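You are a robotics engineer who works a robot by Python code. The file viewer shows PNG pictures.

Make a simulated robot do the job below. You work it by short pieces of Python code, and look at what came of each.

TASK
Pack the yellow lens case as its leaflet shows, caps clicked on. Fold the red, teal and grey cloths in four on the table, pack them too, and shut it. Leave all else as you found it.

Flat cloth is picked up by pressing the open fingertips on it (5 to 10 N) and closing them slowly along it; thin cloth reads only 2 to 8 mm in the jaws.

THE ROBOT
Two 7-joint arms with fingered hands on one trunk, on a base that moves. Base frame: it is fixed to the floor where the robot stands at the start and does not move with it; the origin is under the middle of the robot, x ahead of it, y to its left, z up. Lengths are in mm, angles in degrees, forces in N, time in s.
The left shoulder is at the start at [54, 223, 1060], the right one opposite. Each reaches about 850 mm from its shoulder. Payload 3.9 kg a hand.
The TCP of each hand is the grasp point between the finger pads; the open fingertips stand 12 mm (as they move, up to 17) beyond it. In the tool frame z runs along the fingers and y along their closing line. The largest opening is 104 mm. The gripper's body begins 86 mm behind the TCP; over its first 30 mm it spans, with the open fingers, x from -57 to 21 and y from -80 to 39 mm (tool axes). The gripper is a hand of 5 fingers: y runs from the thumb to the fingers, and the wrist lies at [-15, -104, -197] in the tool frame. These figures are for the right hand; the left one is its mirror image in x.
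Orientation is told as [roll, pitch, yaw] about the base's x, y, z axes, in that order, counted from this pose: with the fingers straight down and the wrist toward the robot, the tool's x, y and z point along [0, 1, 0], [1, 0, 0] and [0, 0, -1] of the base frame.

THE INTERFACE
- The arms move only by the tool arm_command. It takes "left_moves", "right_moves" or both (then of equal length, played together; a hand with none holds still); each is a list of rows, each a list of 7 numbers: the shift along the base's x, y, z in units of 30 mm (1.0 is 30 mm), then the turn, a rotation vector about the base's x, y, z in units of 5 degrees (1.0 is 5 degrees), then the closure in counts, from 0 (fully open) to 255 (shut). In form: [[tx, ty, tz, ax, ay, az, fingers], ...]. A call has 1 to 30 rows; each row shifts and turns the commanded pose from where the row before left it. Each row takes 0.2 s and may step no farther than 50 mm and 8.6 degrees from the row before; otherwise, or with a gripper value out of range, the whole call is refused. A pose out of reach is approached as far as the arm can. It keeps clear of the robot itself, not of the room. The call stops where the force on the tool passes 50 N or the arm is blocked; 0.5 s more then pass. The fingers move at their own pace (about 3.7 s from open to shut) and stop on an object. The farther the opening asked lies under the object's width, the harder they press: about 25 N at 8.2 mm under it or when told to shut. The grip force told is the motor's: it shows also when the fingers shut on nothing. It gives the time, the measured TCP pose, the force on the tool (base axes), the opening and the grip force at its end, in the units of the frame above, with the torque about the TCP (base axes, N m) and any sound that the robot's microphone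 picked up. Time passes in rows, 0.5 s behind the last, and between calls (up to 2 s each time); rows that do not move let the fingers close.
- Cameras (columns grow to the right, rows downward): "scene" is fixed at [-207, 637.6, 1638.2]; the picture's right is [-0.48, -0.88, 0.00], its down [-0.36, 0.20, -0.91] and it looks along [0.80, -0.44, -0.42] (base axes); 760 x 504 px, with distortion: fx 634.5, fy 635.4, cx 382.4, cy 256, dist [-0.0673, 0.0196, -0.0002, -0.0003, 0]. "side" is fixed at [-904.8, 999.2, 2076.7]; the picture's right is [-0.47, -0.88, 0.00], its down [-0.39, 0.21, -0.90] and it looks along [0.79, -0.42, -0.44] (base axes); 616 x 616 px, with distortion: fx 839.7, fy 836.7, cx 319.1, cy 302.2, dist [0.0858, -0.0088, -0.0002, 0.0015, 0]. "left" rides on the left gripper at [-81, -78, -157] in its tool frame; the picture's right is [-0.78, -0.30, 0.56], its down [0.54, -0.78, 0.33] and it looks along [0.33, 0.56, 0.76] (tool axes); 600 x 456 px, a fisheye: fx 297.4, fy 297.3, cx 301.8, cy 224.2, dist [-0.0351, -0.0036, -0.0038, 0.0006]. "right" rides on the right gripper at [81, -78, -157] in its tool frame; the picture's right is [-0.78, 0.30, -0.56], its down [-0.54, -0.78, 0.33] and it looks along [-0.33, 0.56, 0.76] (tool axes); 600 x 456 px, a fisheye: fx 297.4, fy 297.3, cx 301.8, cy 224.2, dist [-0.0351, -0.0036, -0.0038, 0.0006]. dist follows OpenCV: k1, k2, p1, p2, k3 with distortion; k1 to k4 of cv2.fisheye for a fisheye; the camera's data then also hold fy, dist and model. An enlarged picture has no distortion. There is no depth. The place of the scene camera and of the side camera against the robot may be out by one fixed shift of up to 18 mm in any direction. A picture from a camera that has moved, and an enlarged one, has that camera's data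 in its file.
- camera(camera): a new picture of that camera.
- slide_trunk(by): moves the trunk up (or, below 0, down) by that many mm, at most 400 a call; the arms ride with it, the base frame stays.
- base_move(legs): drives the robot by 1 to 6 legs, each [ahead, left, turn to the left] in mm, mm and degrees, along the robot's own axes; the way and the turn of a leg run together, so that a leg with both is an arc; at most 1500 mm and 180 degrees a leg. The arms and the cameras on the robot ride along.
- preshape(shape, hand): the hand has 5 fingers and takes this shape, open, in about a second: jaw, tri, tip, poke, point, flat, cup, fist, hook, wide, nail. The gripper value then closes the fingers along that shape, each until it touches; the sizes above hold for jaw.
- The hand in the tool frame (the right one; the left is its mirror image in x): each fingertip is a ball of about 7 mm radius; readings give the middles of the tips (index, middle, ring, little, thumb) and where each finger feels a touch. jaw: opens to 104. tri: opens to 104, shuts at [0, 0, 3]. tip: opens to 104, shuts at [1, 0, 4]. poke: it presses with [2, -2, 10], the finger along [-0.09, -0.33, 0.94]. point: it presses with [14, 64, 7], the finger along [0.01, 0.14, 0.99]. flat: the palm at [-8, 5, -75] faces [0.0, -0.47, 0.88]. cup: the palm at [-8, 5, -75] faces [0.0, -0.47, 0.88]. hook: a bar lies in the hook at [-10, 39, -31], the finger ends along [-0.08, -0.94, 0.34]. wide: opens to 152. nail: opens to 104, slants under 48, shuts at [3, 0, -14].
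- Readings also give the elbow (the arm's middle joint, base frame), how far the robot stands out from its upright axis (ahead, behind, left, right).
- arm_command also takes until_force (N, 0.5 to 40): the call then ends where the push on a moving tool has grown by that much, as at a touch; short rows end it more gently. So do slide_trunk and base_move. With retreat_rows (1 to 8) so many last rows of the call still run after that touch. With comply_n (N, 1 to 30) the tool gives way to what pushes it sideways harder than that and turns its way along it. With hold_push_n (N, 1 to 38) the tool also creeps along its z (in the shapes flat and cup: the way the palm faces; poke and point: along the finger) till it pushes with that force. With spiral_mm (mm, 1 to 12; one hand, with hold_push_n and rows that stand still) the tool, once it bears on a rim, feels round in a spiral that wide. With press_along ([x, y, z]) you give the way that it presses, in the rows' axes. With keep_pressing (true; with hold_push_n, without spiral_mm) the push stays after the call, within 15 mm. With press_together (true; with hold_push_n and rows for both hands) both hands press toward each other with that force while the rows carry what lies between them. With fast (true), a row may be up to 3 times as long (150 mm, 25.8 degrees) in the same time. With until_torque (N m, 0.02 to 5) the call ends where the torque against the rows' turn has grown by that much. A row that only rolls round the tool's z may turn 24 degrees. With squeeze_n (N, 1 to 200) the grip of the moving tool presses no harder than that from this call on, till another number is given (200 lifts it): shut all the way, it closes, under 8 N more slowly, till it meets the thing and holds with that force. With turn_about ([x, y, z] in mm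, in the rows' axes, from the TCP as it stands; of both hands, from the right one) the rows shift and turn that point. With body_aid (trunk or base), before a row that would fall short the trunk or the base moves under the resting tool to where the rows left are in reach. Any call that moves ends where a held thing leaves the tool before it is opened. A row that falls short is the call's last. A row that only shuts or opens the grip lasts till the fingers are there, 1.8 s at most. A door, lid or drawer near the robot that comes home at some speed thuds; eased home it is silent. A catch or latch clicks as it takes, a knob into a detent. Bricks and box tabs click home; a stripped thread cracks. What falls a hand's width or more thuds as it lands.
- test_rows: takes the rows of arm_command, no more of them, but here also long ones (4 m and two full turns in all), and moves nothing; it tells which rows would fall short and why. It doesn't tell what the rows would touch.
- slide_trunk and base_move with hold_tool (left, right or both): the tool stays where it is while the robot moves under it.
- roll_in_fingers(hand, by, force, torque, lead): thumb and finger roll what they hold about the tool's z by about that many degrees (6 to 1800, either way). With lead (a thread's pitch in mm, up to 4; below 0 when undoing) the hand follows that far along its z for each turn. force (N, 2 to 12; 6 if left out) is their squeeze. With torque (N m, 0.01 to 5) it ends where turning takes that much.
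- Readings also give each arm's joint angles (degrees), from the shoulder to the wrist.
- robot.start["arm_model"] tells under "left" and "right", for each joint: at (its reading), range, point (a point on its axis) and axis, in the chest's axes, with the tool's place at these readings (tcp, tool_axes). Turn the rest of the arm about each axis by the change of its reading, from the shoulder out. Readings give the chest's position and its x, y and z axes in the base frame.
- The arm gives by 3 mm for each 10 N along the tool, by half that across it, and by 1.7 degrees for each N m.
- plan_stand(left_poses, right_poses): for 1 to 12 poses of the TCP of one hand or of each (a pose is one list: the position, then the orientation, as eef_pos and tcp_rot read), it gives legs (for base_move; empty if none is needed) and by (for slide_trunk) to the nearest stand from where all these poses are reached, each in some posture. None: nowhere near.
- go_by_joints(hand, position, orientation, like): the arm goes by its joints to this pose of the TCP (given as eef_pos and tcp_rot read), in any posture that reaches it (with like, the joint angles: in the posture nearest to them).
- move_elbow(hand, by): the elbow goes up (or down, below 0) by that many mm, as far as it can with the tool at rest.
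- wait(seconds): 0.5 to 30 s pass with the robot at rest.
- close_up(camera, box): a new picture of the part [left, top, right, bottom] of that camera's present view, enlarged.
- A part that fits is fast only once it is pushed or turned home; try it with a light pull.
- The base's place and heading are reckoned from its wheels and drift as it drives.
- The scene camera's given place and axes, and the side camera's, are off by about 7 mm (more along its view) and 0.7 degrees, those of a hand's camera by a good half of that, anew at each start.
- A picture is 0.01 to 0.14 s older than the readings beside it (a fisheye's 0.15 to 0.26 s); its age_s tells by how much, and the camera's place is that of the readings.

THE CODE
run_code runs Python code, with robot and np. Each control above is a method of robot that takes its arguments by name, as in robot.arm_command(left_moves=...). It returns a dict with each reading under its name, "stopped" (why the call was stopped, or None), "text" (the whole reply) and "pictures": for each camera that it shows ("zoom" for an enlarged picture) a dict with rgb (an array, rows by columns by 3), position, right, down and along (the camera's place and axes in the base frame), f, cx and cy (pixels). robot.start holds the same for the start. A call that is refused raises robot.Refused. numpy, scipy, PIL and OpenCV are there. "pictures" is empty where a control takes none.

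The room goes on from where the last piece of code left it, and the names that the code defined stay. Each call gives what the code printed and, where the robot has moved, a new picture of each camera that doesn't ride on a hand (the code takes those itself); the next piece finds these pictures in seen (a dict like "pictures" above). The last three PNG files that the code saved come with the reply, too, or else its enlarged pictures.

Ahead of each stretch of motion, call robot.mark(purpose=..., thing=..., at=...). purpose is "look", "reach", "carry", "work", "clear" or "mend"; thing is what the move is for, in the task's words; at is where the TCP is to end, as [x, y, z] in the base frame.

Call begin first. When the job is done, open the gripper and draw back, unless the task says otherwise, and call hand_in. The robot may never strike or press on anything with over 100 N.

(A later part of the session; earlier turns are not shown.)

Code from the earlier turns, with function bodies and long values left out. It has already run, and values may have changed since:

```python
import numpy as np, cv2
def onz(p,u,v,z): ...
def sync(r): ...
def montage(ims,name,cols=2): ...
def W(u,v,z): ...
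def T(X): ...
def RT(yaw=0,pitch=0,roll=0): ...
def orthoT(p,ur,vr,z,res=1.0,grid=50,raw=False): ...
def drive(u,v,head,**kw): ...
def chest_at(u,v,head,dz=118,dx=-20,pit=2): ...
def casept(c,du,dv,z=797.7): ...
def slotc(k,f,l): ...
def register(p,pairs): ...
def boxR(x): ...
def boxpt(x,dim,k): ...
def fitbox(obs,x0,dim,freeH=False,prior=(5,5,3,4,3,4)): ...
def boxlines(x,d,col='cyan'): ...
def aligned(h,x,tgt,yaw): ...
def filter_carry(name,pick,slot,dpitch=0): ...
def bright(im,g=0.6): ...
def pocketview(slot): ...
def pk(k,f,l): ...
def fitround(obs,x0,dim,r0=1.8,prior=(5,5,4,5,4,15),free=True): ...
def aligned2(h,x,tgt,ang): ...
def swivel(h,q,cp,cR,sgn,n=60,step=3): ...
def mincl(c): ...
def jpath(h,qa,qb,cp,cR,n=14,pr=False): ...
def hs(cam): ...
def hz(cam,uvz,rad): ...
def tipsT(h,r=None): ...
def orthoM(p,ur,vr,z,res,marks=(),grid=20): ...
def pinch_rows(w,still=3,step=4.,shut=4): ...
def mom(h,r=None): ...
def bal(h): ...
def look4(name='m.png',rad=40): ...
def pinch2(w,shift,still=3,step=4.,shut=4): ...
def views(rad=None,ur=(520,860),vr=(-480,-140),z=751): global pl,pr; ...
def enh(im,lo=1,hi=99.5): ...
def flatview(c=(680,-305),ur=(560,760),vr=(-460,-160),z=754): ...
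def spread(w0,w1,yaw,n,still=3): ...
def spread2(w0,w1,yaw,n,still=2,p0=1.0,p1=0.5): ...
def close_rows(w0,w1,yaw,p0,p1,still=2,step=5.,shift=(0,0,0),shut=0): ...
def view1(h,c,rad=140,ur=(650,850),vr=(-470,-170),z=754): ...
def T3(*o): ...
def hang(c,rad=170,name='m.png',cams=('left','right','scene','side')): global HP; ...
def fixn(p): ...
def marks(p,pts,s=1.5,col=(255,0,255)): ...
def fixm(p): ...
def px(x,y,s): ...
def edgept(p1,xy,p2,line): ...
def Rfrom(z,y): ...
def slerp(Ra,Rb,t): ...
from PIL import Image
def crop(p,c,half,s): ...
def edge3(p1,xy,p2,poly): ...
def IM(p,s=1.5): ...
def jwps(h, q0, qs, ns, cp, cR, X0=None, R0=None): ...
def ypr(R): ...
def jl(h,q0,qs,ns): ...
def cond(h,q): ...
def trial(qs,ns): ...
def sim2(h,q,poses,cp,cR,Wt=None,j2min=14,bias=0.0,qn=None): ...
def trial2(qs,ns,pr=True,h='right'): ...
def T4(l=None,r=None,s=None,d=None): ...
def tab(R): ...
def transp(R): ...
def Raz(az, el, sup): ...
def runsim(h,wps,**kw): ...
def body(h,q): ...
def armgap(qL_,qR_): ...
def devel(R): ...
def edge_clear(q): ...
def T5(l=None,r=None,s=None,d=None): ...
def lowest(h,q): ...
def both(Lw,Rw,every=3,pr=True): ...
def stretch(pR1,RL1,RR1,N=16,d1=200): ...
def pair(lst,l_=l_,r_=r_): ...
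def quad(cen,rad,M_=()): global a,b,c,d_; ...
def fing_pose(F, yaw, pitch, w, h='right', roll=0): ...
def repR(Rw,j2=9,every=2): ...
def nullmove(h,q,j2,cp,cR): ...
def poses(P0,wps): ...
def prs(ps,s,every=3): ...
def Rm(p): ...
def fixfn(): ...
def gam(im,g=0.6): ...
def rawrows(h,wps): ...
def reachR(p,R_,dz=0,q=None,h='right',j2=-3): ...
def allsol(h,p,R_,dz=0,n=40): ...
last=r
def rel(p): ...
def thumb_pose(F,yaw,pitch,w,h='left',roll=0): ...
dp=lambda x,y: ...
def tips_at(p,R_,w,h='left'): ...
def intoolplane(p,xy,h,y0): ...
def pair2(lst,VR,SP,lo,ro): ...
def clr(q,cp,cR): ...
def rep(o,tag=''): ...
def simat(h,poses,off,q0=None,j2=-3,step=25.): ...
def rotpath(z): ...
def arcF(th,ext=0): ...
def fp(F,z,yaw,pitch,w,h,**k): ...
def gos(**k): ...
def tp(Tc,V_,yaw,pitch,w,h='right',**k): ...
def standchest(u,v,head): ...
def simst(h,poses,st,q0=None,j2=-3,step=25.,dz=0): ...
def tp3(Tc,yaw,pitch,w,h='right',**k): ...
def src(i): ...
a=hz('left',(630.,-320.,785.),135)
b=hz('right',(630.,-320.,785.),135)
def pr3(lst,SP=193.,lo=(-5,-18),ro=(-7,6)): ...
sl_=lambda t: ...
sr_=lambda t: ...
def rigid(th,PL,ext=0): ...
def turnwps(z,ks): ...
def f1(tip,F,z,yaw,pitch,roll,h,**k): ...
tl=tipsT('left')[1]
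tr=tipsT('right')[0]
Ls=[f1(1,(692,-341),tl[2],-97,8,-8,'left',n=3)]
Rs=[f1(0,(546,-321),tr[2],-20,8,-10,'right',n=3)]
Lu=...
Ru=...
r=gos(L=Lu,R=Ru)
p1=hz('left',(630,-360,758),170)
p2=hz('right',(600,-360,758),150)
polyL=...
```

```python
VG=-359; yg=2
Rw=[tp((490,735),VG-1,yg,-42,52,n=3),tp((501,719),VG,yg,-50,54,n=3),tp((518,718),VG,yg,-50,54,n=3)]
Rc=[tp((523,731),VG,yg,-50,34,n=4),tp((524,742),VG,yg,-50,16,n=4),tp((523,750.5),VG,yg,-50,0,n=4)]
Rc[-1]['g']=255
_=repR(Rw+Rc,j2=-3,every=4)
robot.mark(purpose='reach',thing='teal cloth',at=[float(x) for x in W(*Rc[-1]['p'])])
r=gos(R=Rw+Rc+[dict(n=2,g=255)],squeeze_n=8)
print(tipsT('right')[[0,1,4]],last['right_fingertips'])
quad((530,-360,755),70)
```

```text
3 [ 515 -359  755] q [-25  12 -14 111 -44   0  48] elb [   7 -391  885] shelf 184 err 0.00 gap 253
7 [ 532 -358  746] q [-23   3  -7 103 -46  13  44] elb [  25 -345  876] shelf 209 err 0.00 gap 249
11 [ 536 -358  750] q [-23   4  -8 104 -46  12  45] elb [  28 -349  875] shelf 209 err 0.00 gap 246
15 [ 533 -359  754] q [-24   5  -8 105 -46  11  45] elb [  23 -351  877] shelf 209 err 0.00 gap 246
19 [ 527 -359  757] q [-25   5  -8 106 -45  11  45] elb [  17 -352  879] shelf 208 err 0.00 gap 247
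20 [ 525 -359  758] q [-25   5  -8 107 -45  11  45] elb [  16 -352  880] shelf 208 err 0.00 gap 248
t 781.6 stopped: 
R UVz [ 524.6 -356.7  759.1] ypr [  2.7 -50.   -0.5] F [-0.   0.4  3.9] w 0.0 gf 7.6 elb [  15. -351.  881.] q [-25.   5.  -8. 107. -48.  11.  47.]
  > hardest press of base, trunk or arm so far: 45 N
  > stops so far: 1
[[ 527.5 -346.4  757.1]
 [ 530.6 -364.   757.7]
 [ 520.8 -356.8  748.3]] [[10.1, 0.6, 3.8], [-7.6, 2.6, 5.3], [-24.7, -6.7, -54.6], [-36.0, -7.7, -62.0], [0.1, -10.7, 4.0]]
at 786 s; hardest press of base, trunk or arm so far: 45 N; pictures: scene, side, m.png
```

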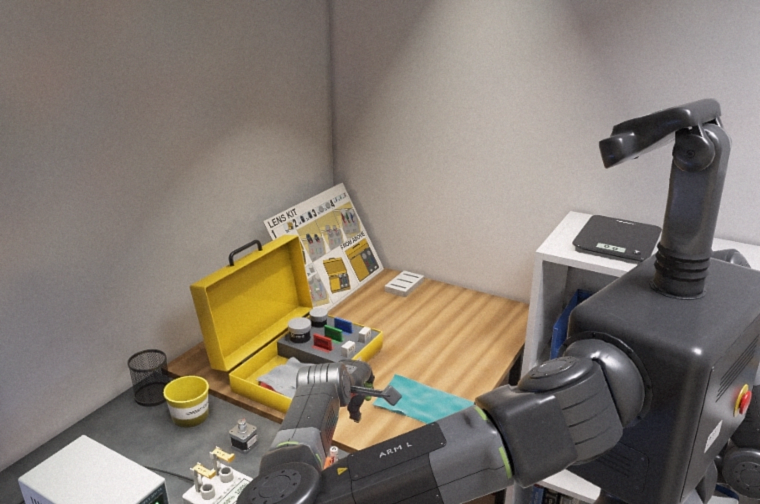

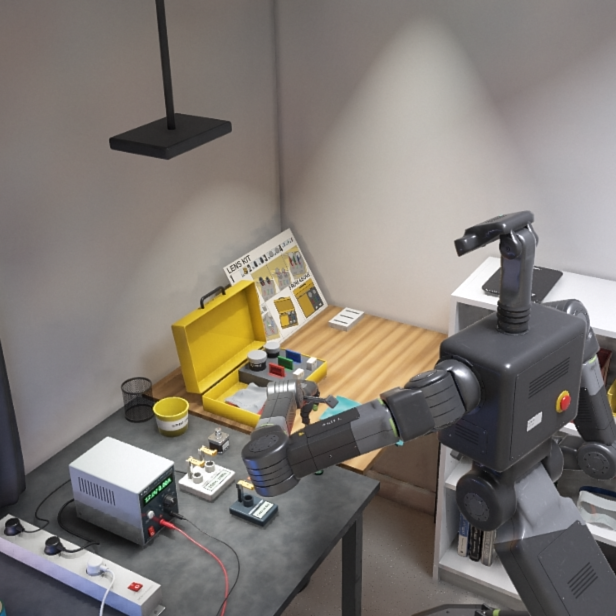

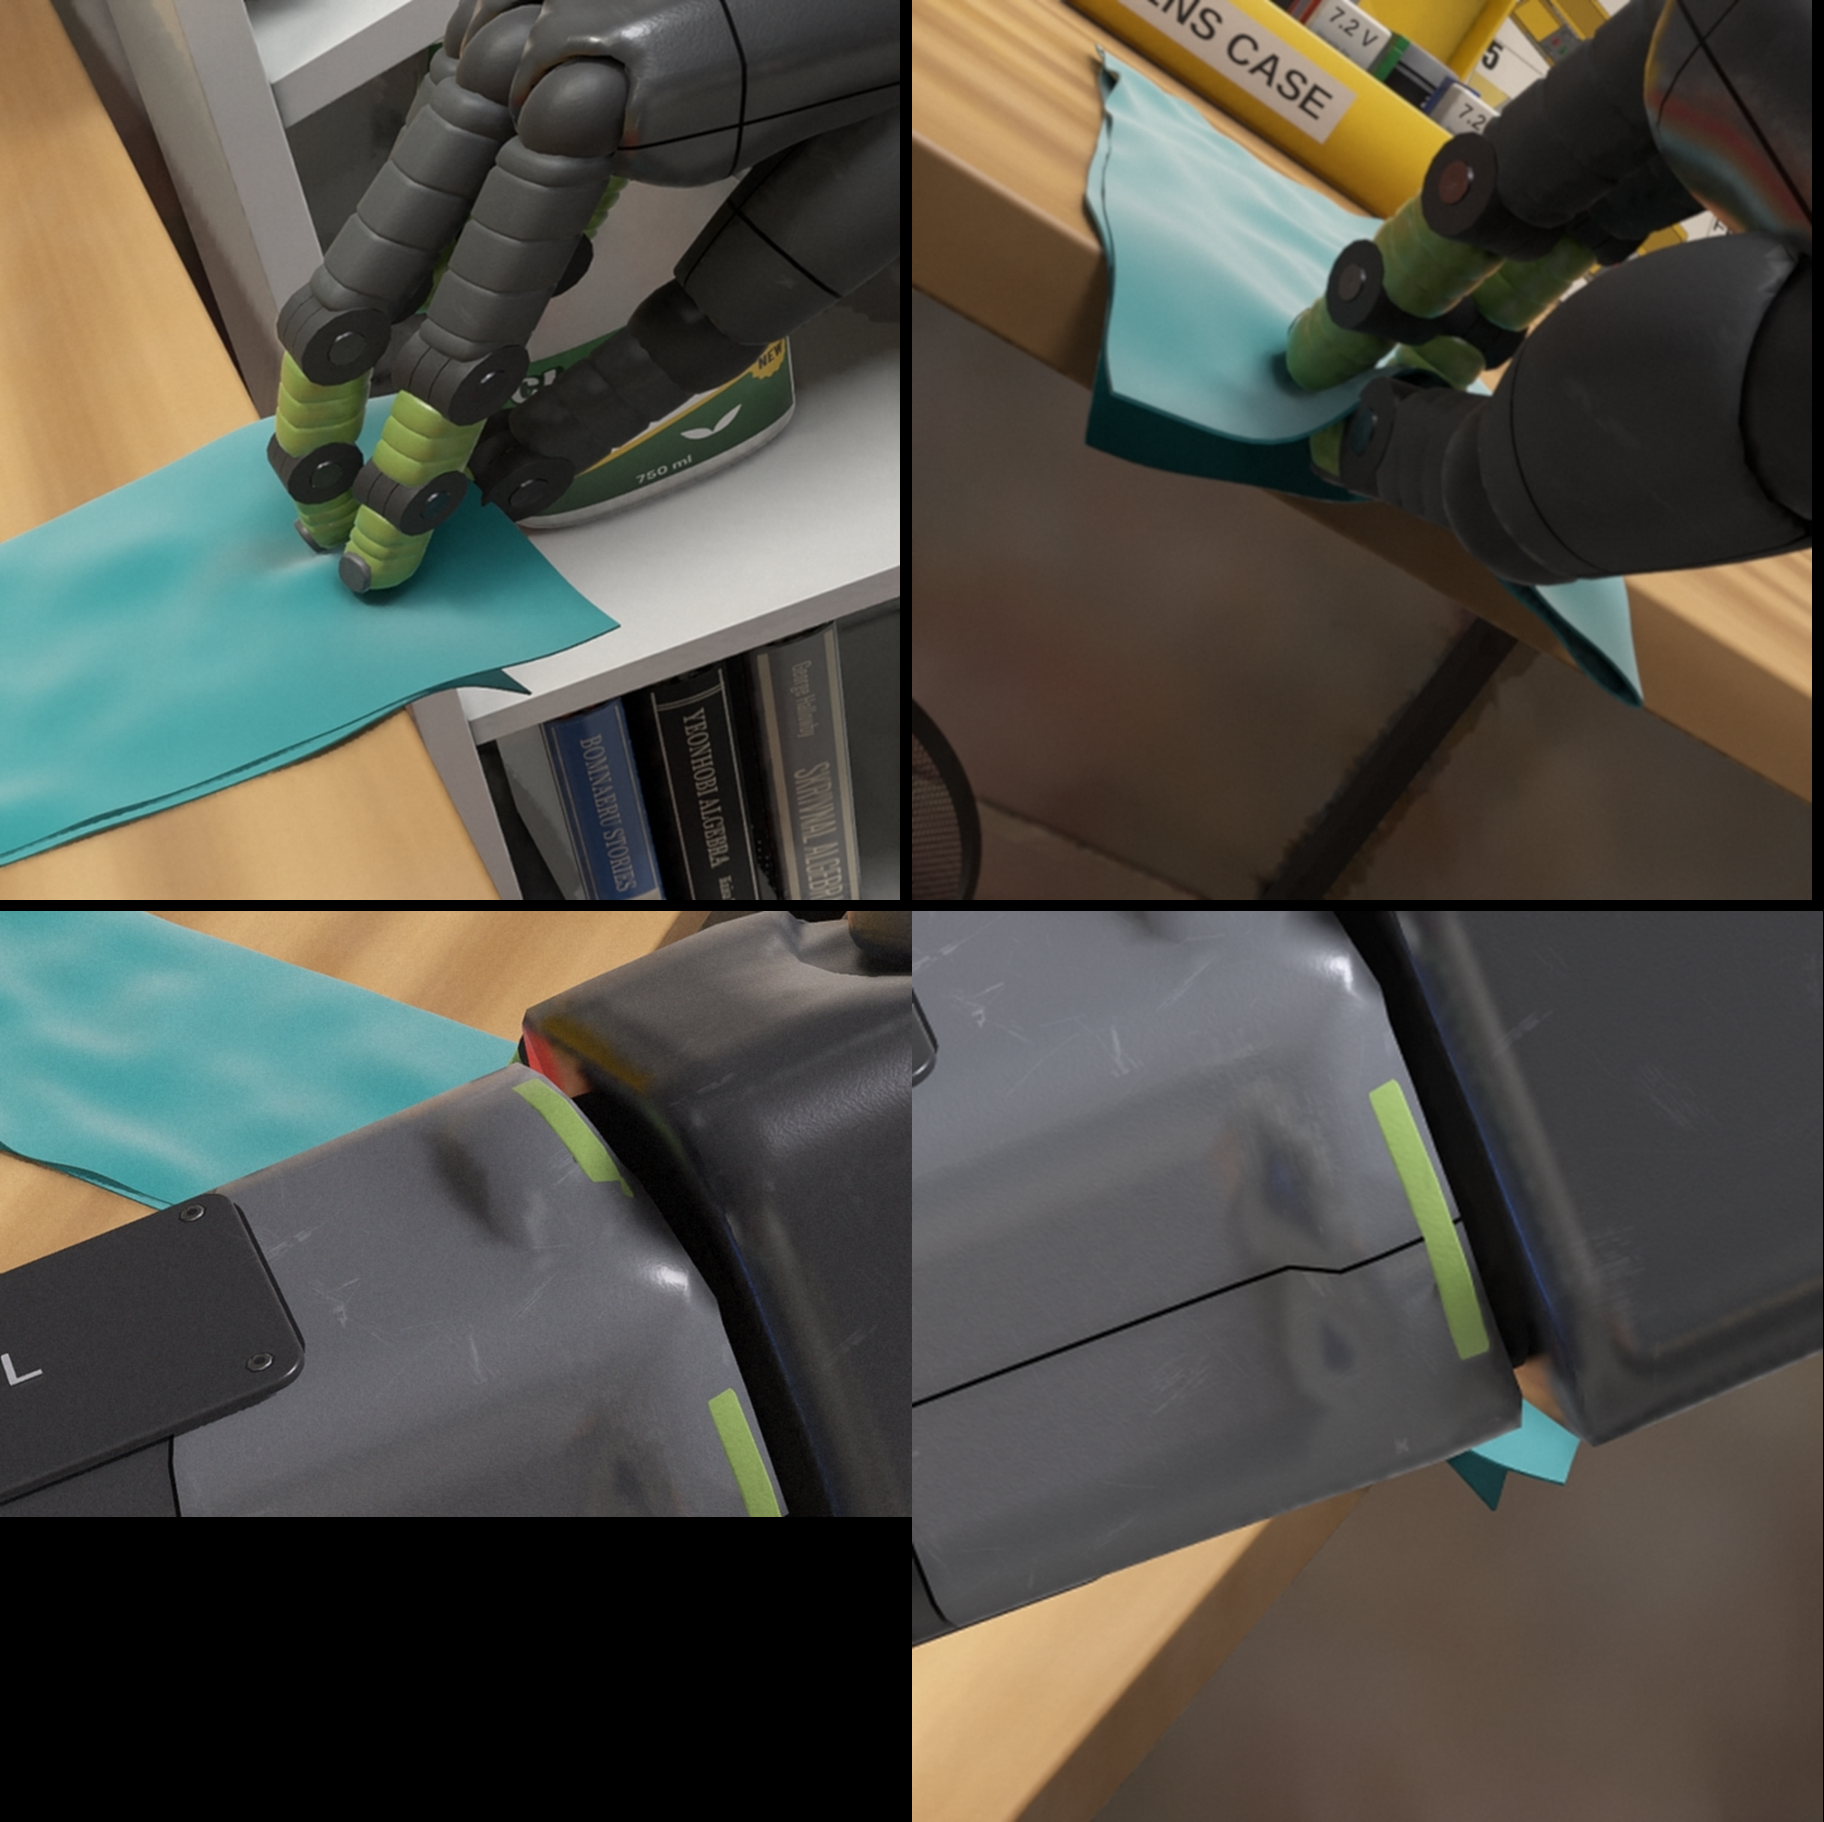

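```python
print('low corner',T5(l=(531,693),r=(1086,443),d=(1493,1509)))
print('top corner',T5(l=(620,626),r=(1113,393),d=(1565,1484)))
def onU(p,x,y,U_):
    X0=T(np.array(p['position'])); X1=T(onz(p,x,y,600)); t=(U_-X0[0])/(X1[0]-X0[0]); return X0+t*(X1-X0)
for q_ in [(1180,468),(1270,490),(1365,501),(1640,706),(1560,640)]:
    print(q_,[np.round(onU(b,*px(q_[0]-912,q_[1],1.5),u_)).tolist() for u_ in (520,527,534)])
print('slab bottom',onU(b,*px(1000-912,335,1.5),535.5),onU(b,*px(1750-912,765,1.5),535.5))
quad((528,-360,735),40)
gam(Image.open('m.png'),0.6).save('m.png')
```

```text
low corner (array([ 511.9, -320.2,  731.3]), [2.5, 1.8, 3.2])
top corner (array([ 496.5, -315.7,  745.4]), [2.7, 1.9, 3.3])
(1180, 468) [[520.0, -336.0, 734.0], [527.0, -339.0, 731.0], [534.0, -341.0, 728.0]]
(1270, 490) [[520.0, -351.0, 738.0], [527.0, -353.0, 735.0], [534.0, -356.0, 733.0]]
(1365, 501) [[520.0, -365.0, 744.0], [527.0, -369.0, 742.0], [534.0, -372.0, 740.0]]
(1640, 706) [[520.0, -433.0, 738.0], [527.0, -440.0, 735.0], [534.0, -446.0, 732.0]]
(1560, 640) [[520.0, -411.0, 741.0], [527.0, -417.0, 738.0], [534.0, -422.0, 736.0]]
slab bottom [ 535.5 -303.6  732.2] [ 535.5 -478.1  732.6]
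at 787 s; hardest press of base, trunk or arm so far: 45 N; pictures: m.png
```

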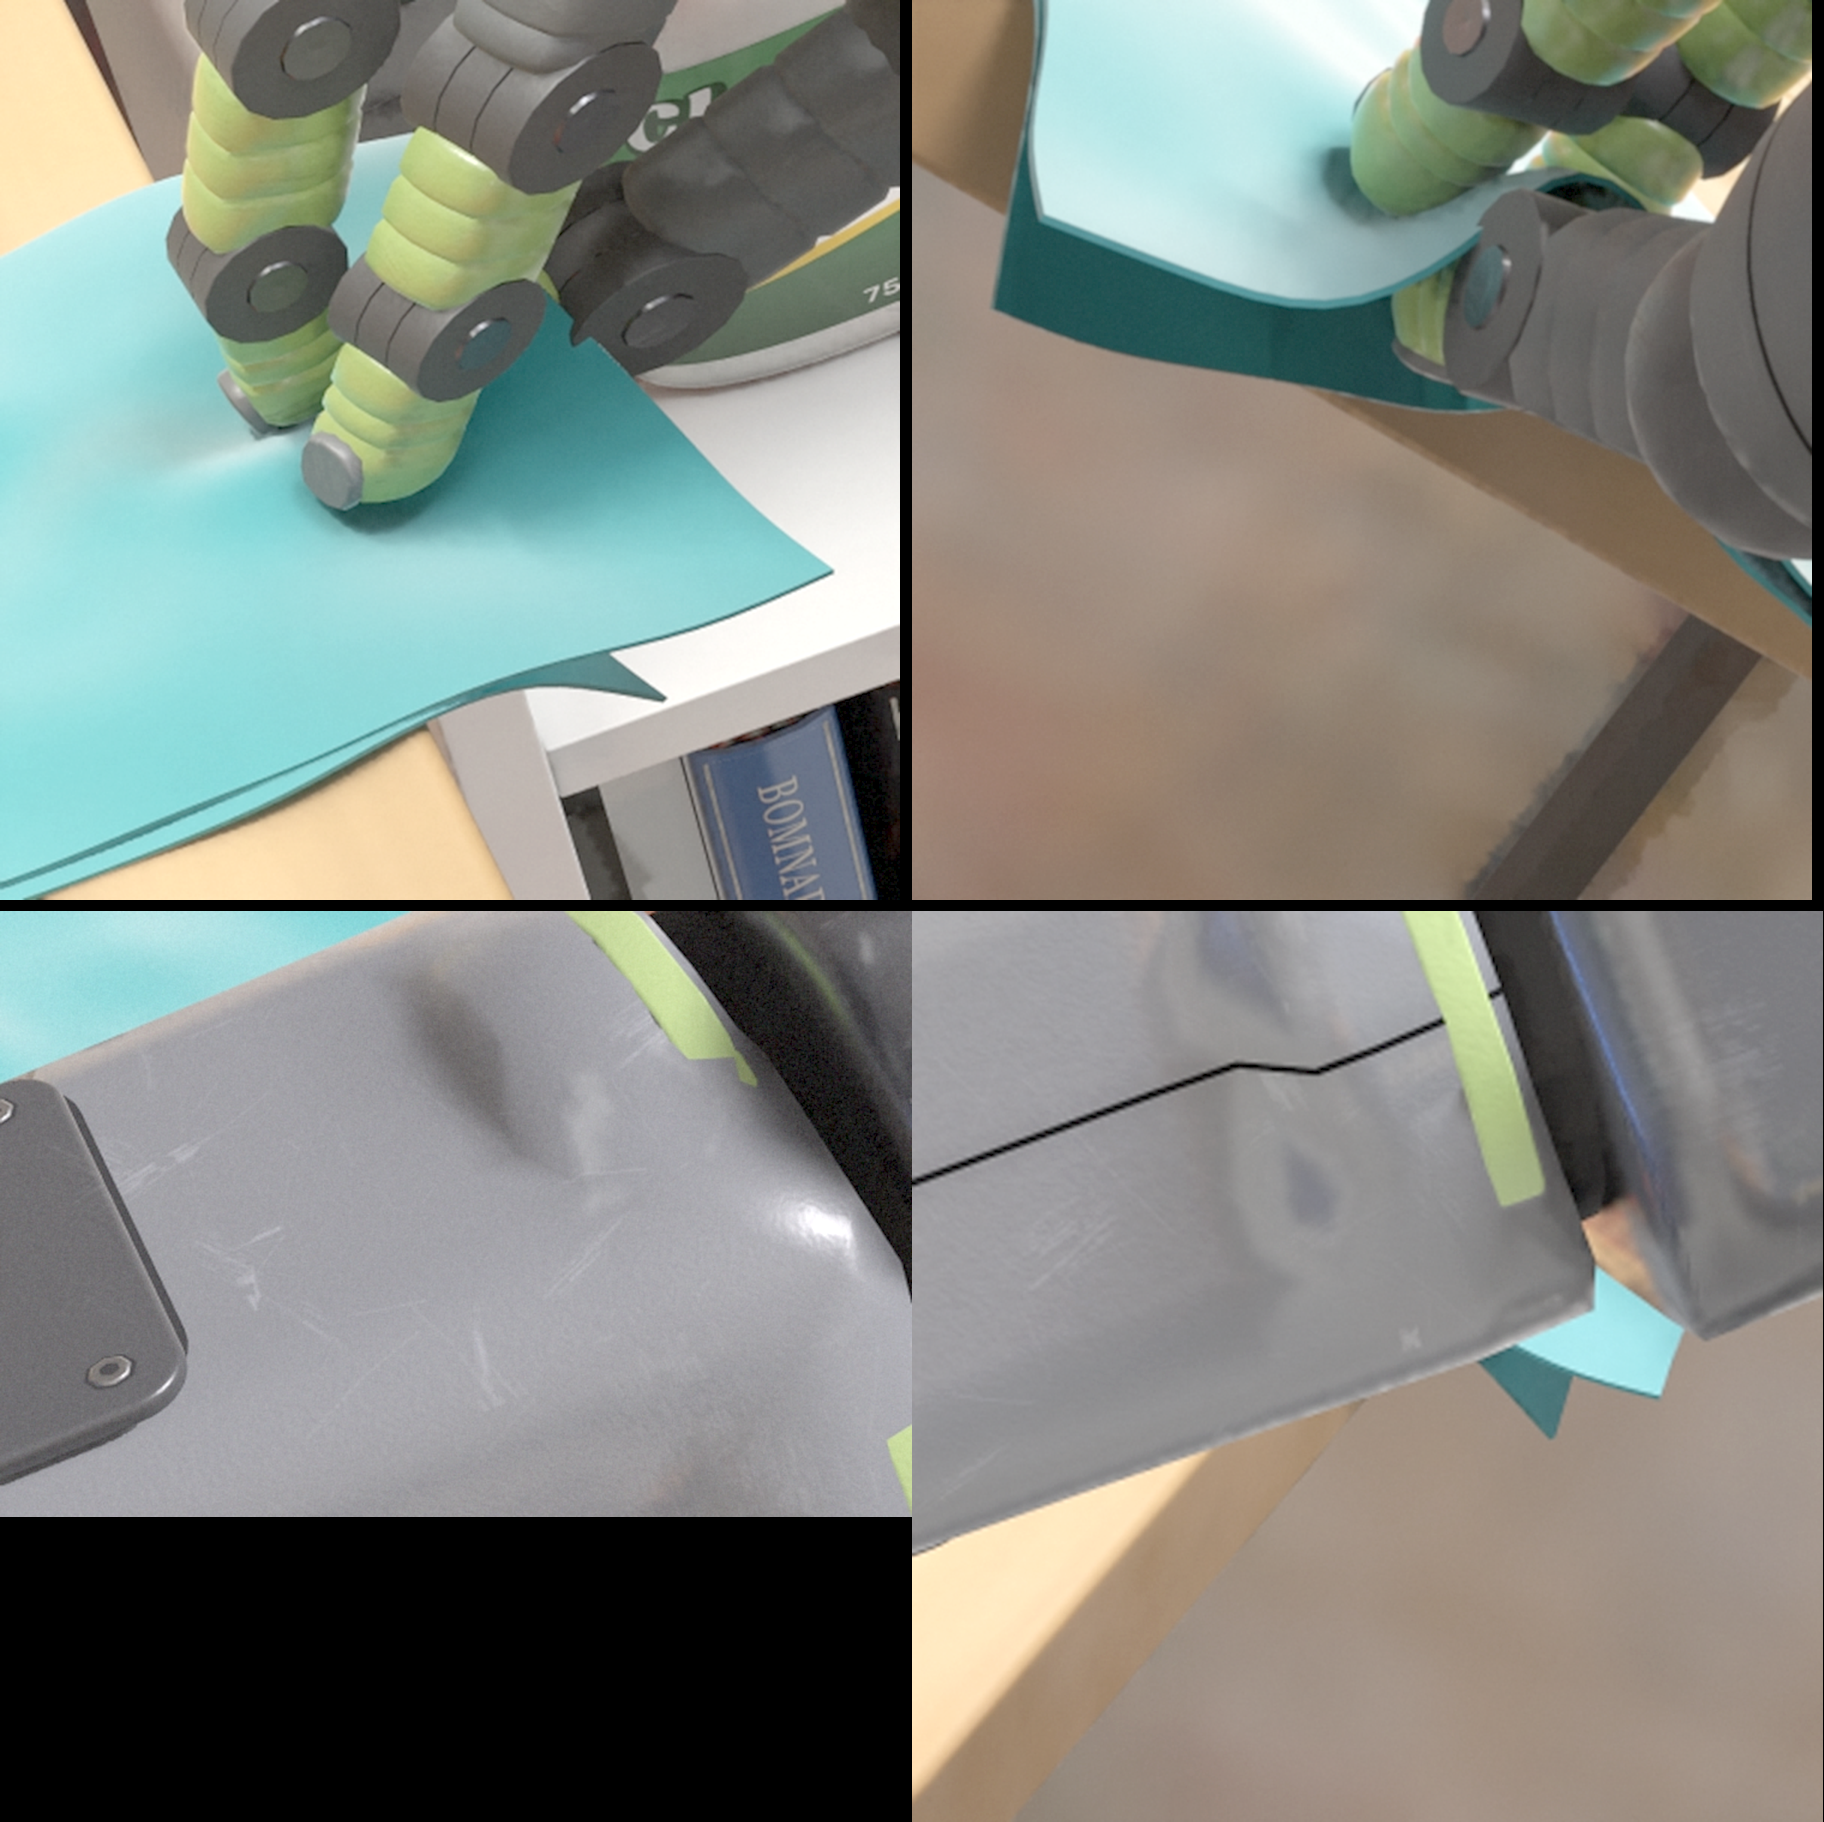

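```python
Rw=[tp((516,743),VG,yg,-50,16,n=3),tp((503,733),VG,yg,-50,40,n=4),tp((510,714),VG-2,yg,-50,58,n=3)]
robot.mark(purpose='mend',thing='teal cloth',at=[float(x) for x in W(*Rw[-1]['p'])])
r=gos(R=Rw)
print(tipsT('right')[[0,1,4]])
quad((528,-365,738),60)
gam(Image.open('m.png'),0.7).save('m.png')
```

```text
t 790.7 stopped: 
R UVz [ 531.4 -358.7  742.2] ypr [  2.6 -49.8  -0.5] F [-0.1  0.8  1.3] w 56.3 gf 0.2 elb [  27. -344.  877.] q [-24.   3.  -7. 103. -47.  14.  45.]
  > hardest press of base, trunk or arm so far: 45 N
  > stops so far: 1
[[ 556.9 -349.1  767.1]
 [ 558.8 -365.6  767.6]
 [ 509.8 -360.2  712.1]]
at 791 s; hardest press of base, trunk or arm so far: 45 N; pictures: scene, side, m.png
```

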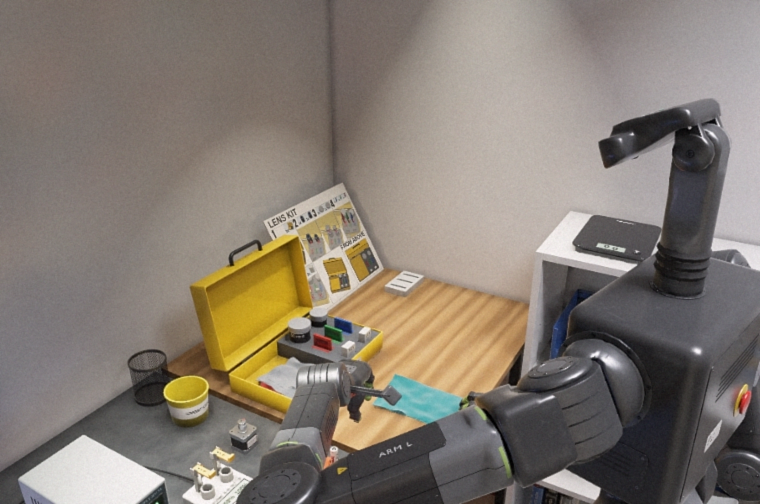

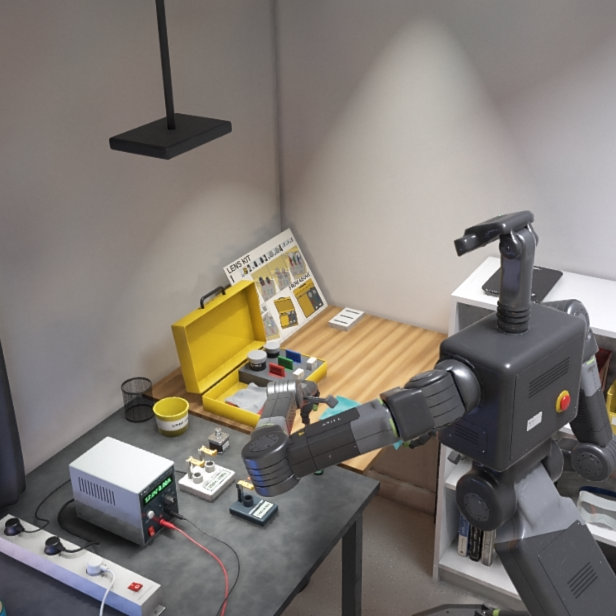

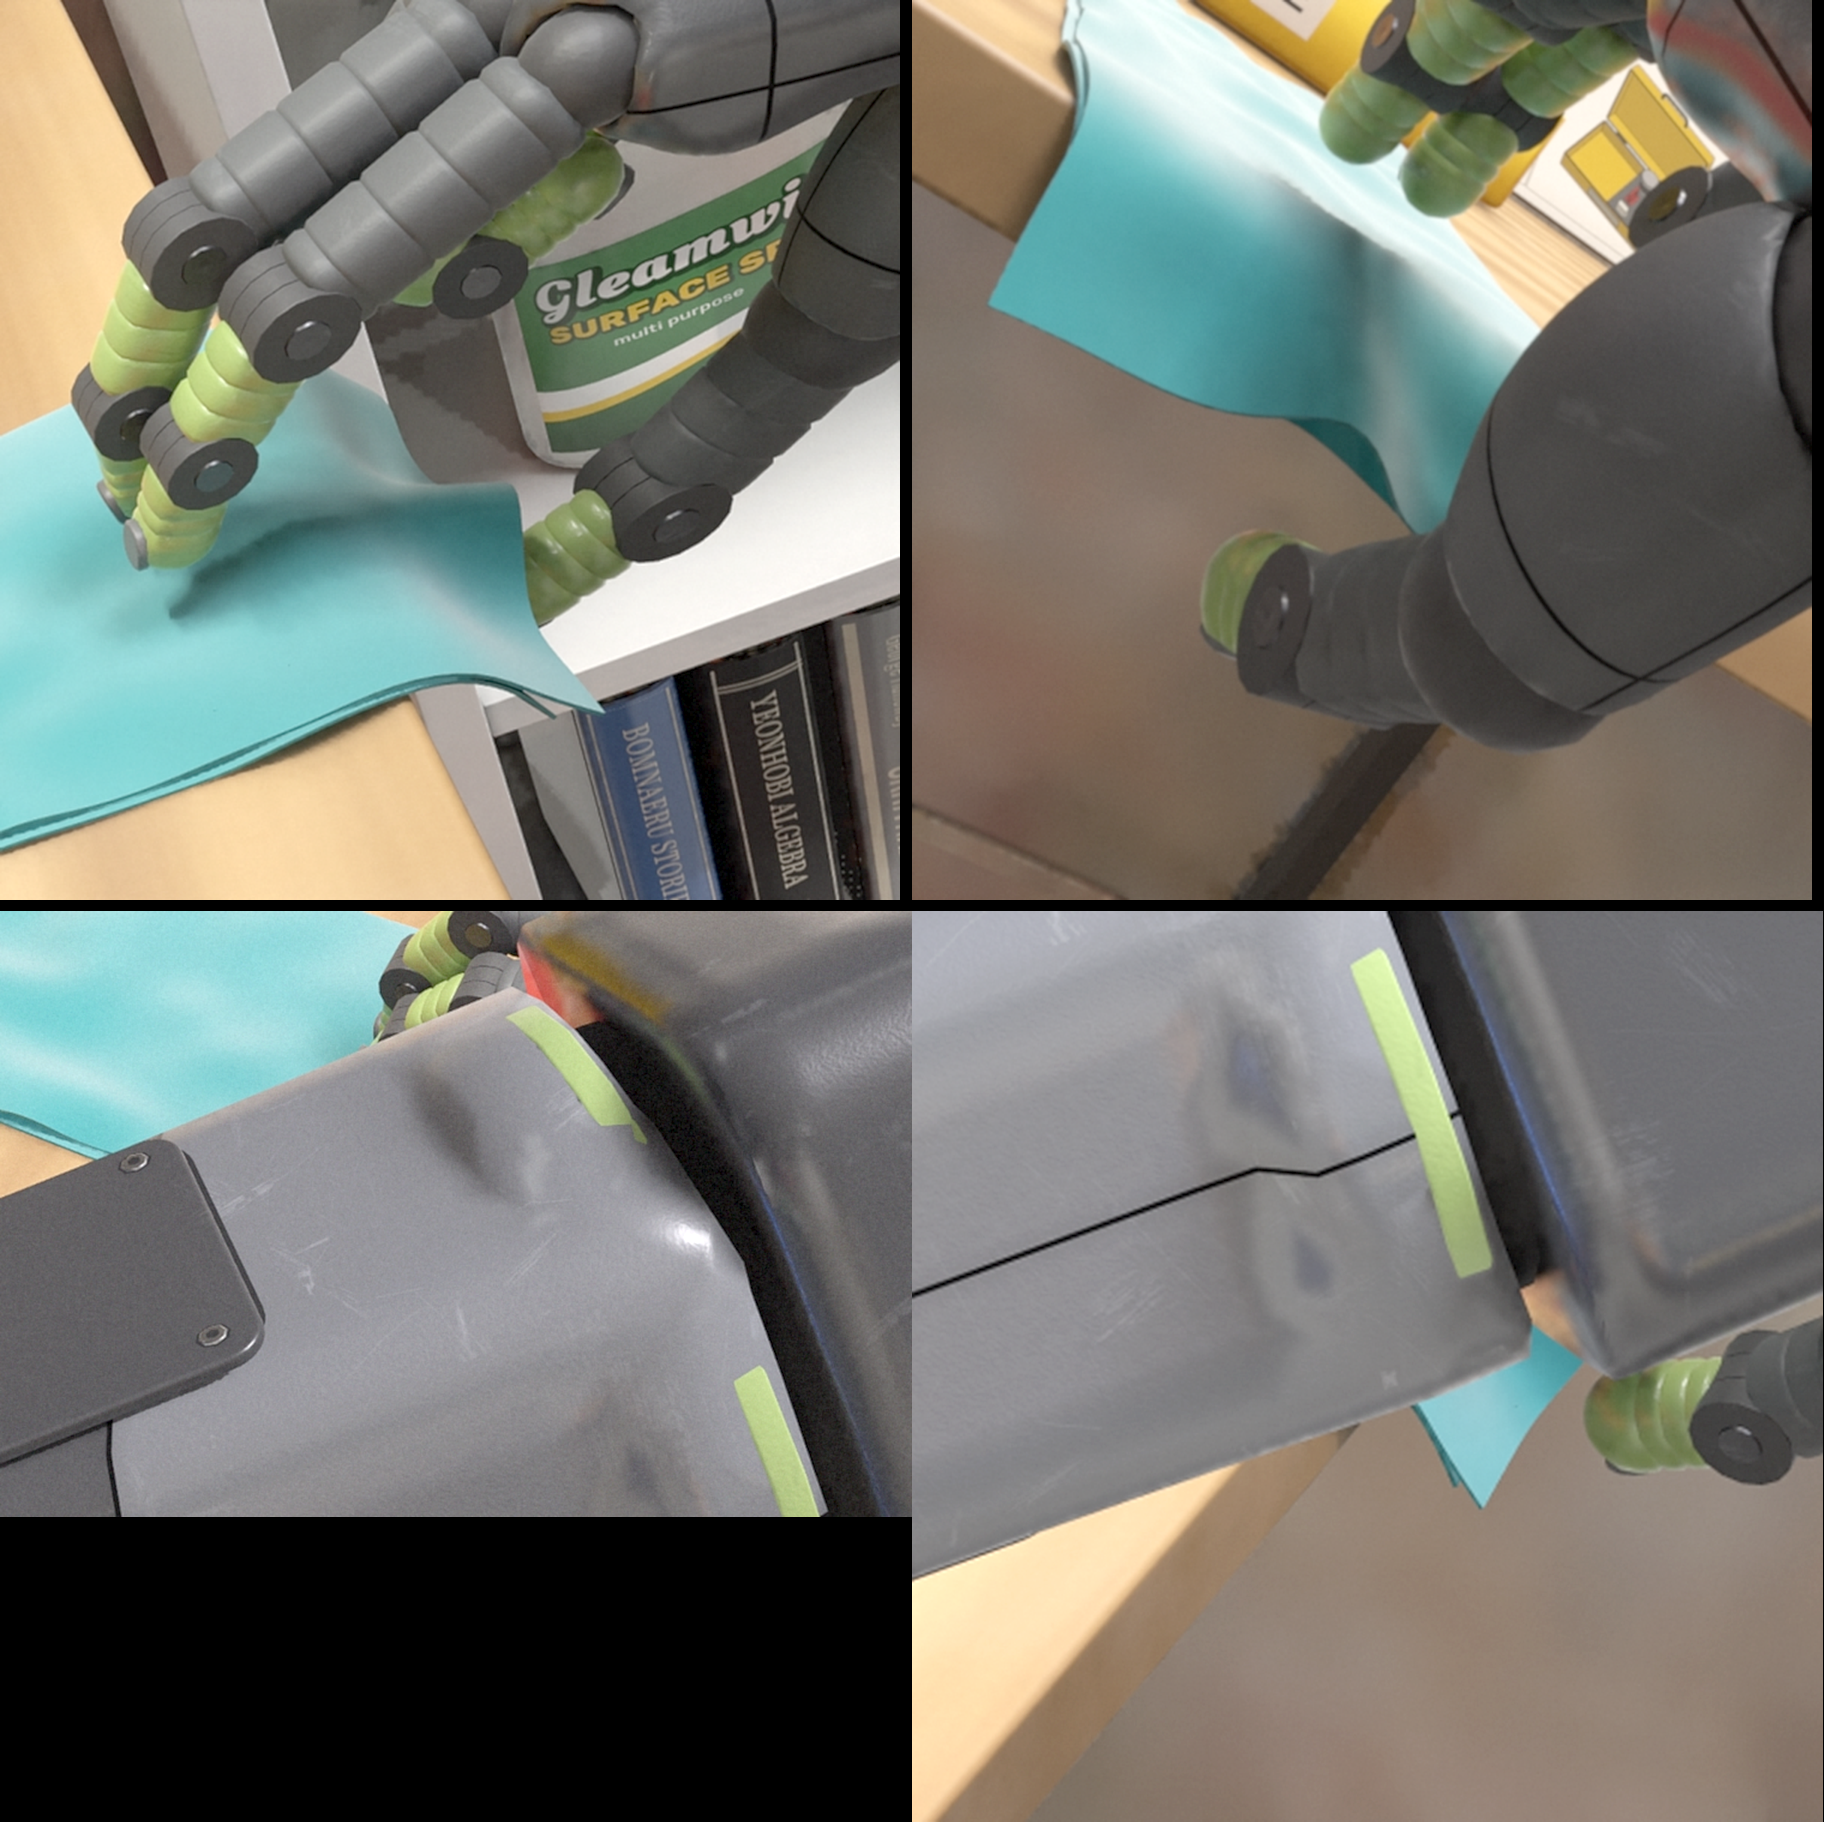

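```python
print('top corner',T5(l=(604,712),r=(989,304),d=(1482,1508)))
print('low corner',T5(l=(556,716),d=(1455,1486)))
polyL=[px(x,y,1.5) for x,y in [(604,712),(570,670),(540,628),(527,580),(522,530),(515,488),(480,484),(440,483),(415,462),(395,420)]]
for q_ in [(1100,358),(1200,404),(1280,418),(1340,422),(1380,460),(1412,525)]:
    print(q_,edge3(b,px(q_[0]-912,q_[1],1.5),a,polyL))
for q_ in [(1300,425),(1350,470),(1400,515)]:
    print('low',q_,[np.round(onU(b,*px(q_[0]-912,q_[1],1.5),u_)).tolist() for u_ in (515,522,529)])
```

```text
top corner (array([ 509.5, -310.1,  728.8]), [2.5, 1.6, 3.2])
low corner (array([ 516.4, -321. ,  720.7]), [0.9, 0.9])
(1100, 358) (array([ 513.6, -325.5,  730.1]), 0.1)
(1200, 404) (array([ 512.8, -339.6,  731.8]), 0.0)
(1280, 418) (array([ 510.5, -348.6,  736.3]), 0.0)
(1340, 422) (array([ 508.9, -354.9,  740.4]), 0.0)
(1380, 460) (array([ 511.8, -364.1,  738. ]), 0.0)
(1412, 525) (array([ 514.9, -375.6,  731.5]), 0.0)
low (1300, 425) [[515.0, -353.0, 735.0], [522.0, -357.0, 733.0], [529.0, -360.0, 731.0]]
low (1350, 470) [[515.0, -363.0, 734.0], [522.0, -367.0, 731.0], [529.0, -370.0, 729.0]]
low (1400, 515) [[515.0, -373.0, 732.0], [522.0, -377.0, 730.0], [529.0, -381.0, 727.0]]
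at 791 s; hardest press of base, trunk or arm so far: 45 N; pictures: none, as the robot has not moved
```

```python
VG=-364
Rw=[tp((531,717),VG,yg,-50,56,n=3),tp((528,727),VG,yg,-50,44,n=3),tp((527,738),VG,yg,-50,30,n=4)]
Rc=[tp((526.5,746),VG,yg,-50,16,n=3),tp((524.5,752.5),VG,yg,-50,0,n=4)]
Rc[-1]['g']=255
robot.mark(purpose='reach',thing='teal cloth',at=[float(x) for x in W(*Rc[-1]['p'])])
r=gos(R=Rw)
print(tipsT('right')[[0,1,4]])
quad((528,-365,745),50)
gam(Image.open('m.png'),0.7).save('m.png')
```

```text
t 793.2 stopped: 
R UVz [ 539.4 -362.5  755.4] ypr [  2.6 -49.8  -0.4] F [0.1 0.7 0.9] w 29.4 gf 0.0 elb [  29. -360.  875.] q [-22.   6.  -9. 105. -46.  10.  47.]
  > hardest press of base, trunk or arm so far: 45 N
  > stops so far: 1
[[ 555.6 -352.4  768.8]
 [ 556.4 -369.6  769.5]
 [ 527.  -363.2  735.9]]
at 793 s; hardest press of base, trunk or arm so far: 45 N; pictures: scene, side, m.png
```

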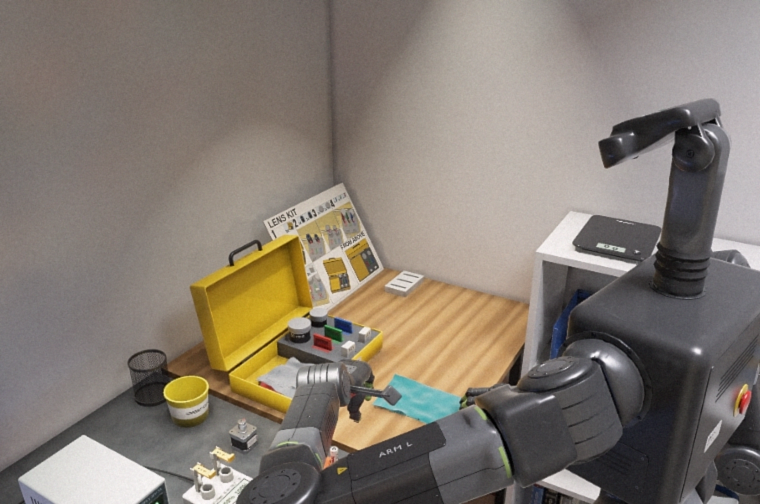

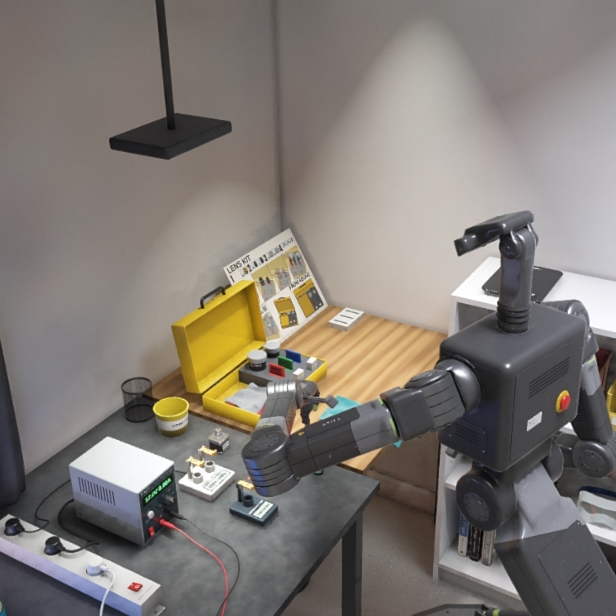

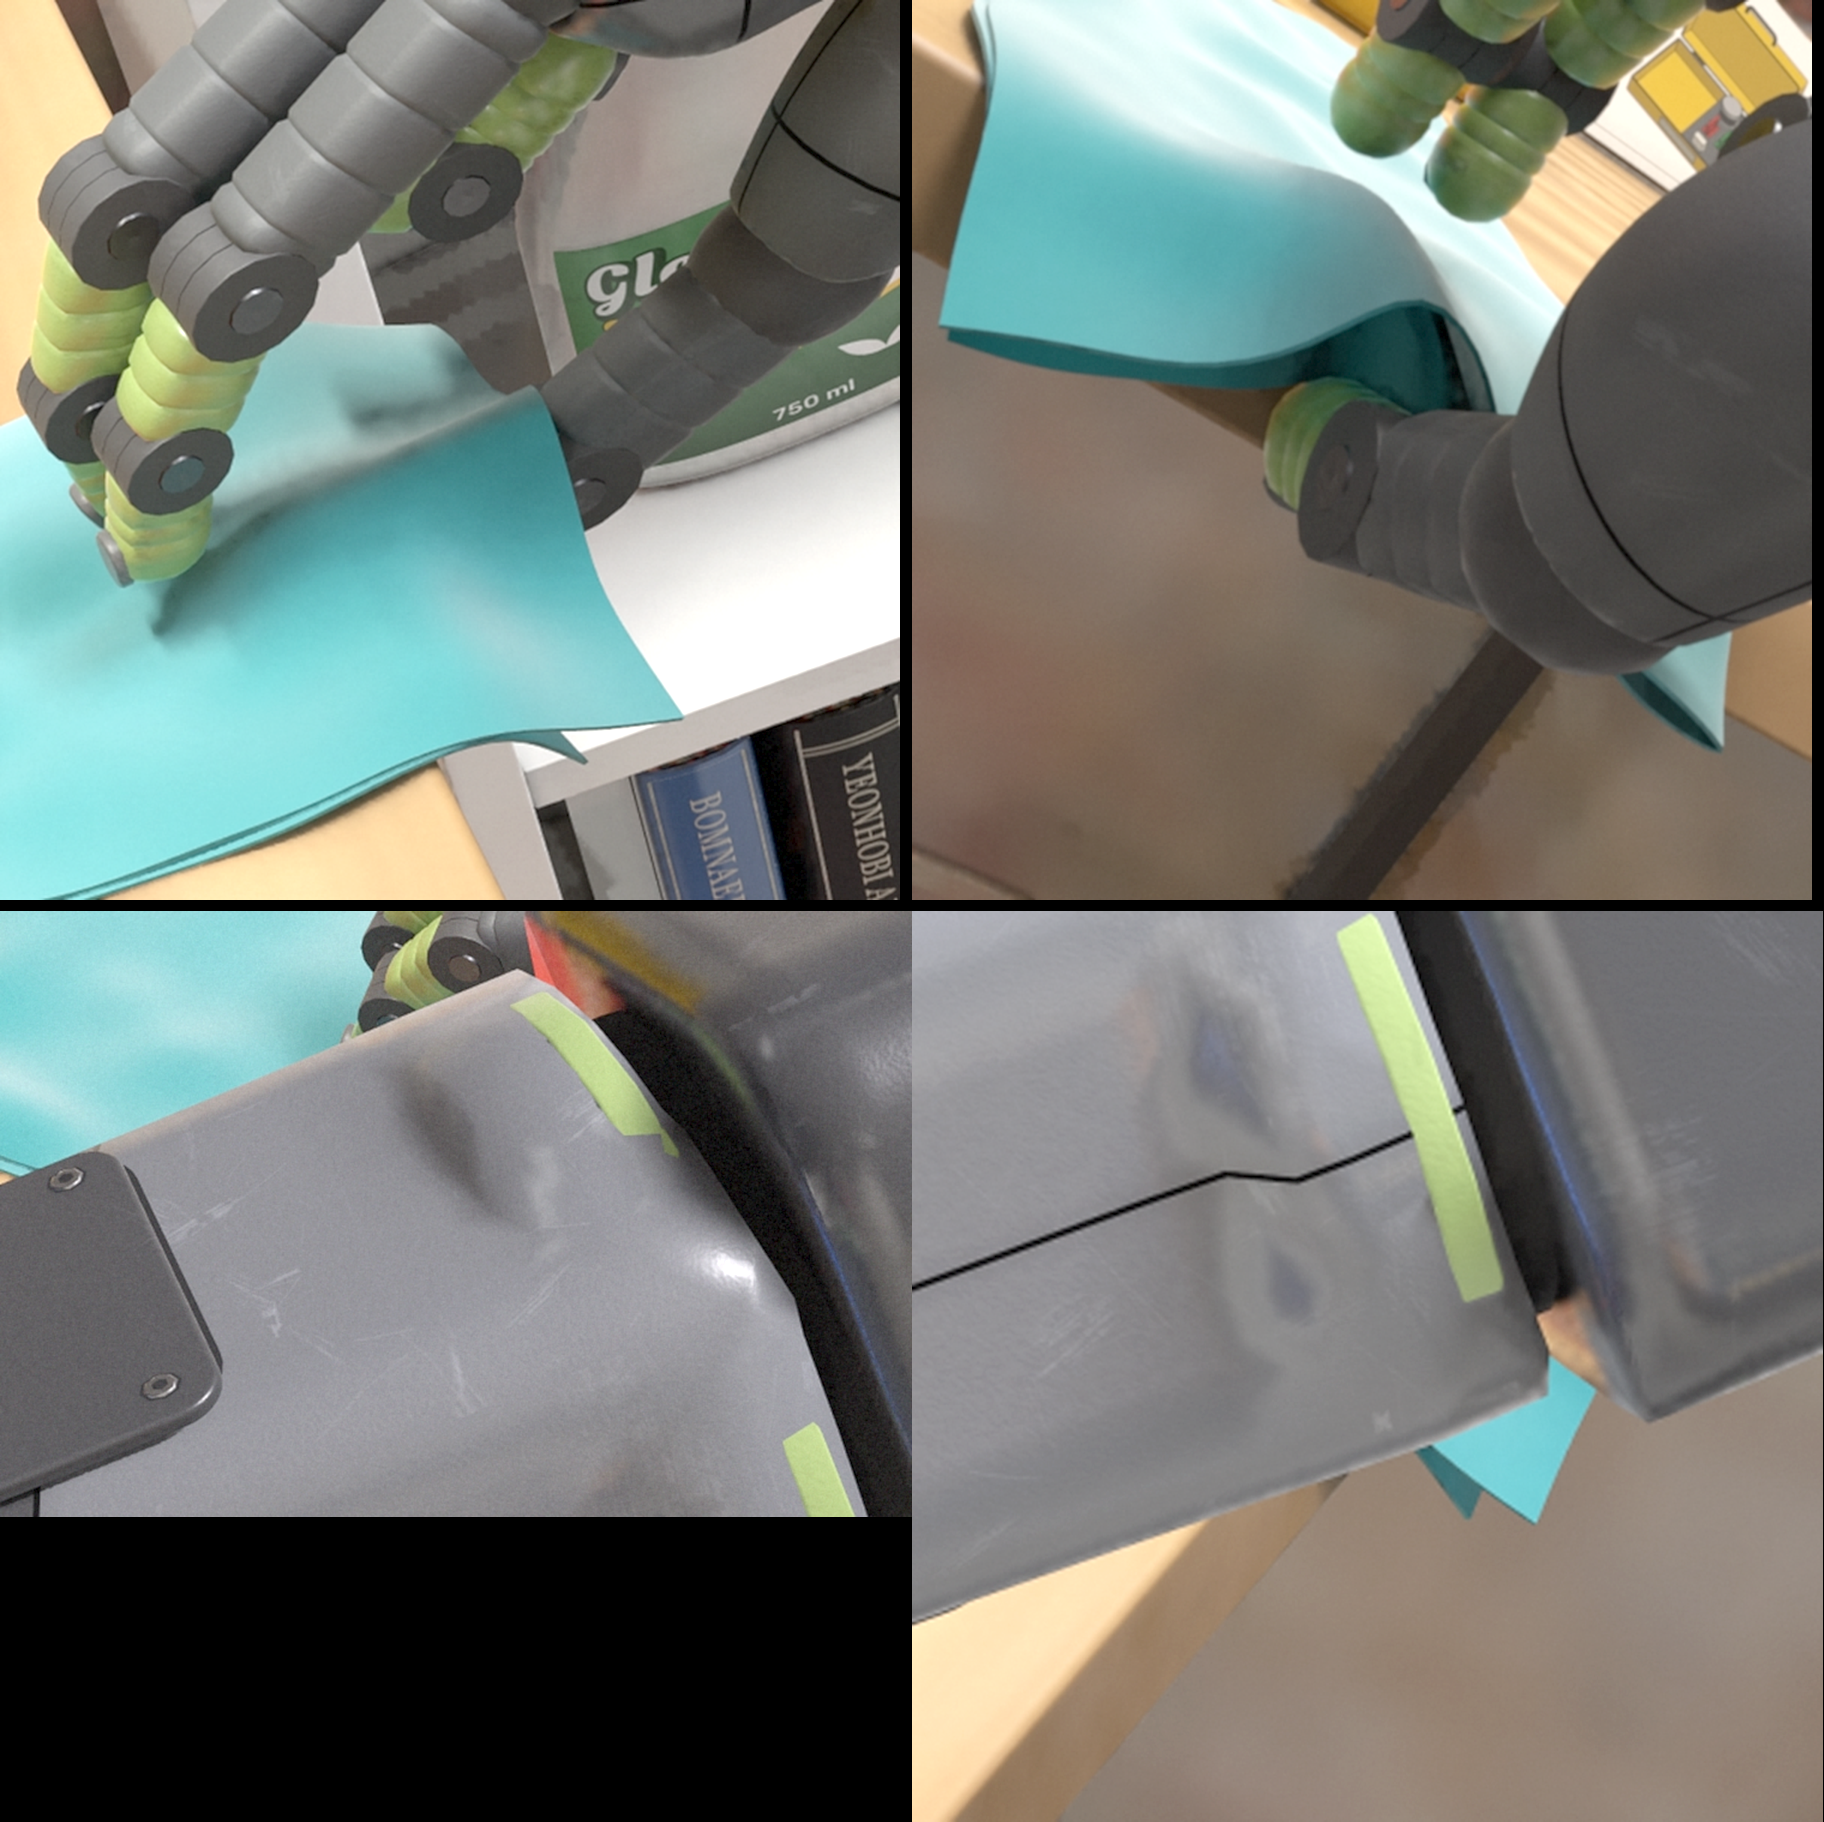

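```python
b=hz('right',(522.,-364.,746.),24); a=hz('left',(515.,-355.,745.),34)
tq=tipsT('right')
montage([gam(marks(a,[tuple(tq[4])]),0.6),gam(marks(b,[tuple(tq[4]),(535.5,-364,750),(535.5,-350,750),(535.5,-350,732),(520,-364,745),(515,-364,750)]),0.45)],'m.png')
print(T(np.array(b['position'])))
```

```text
[ 366.9 -288.3  796.6]
at 793 s; hardest press of base, trunk or arm so far: 45 N; pictures: m.png
```

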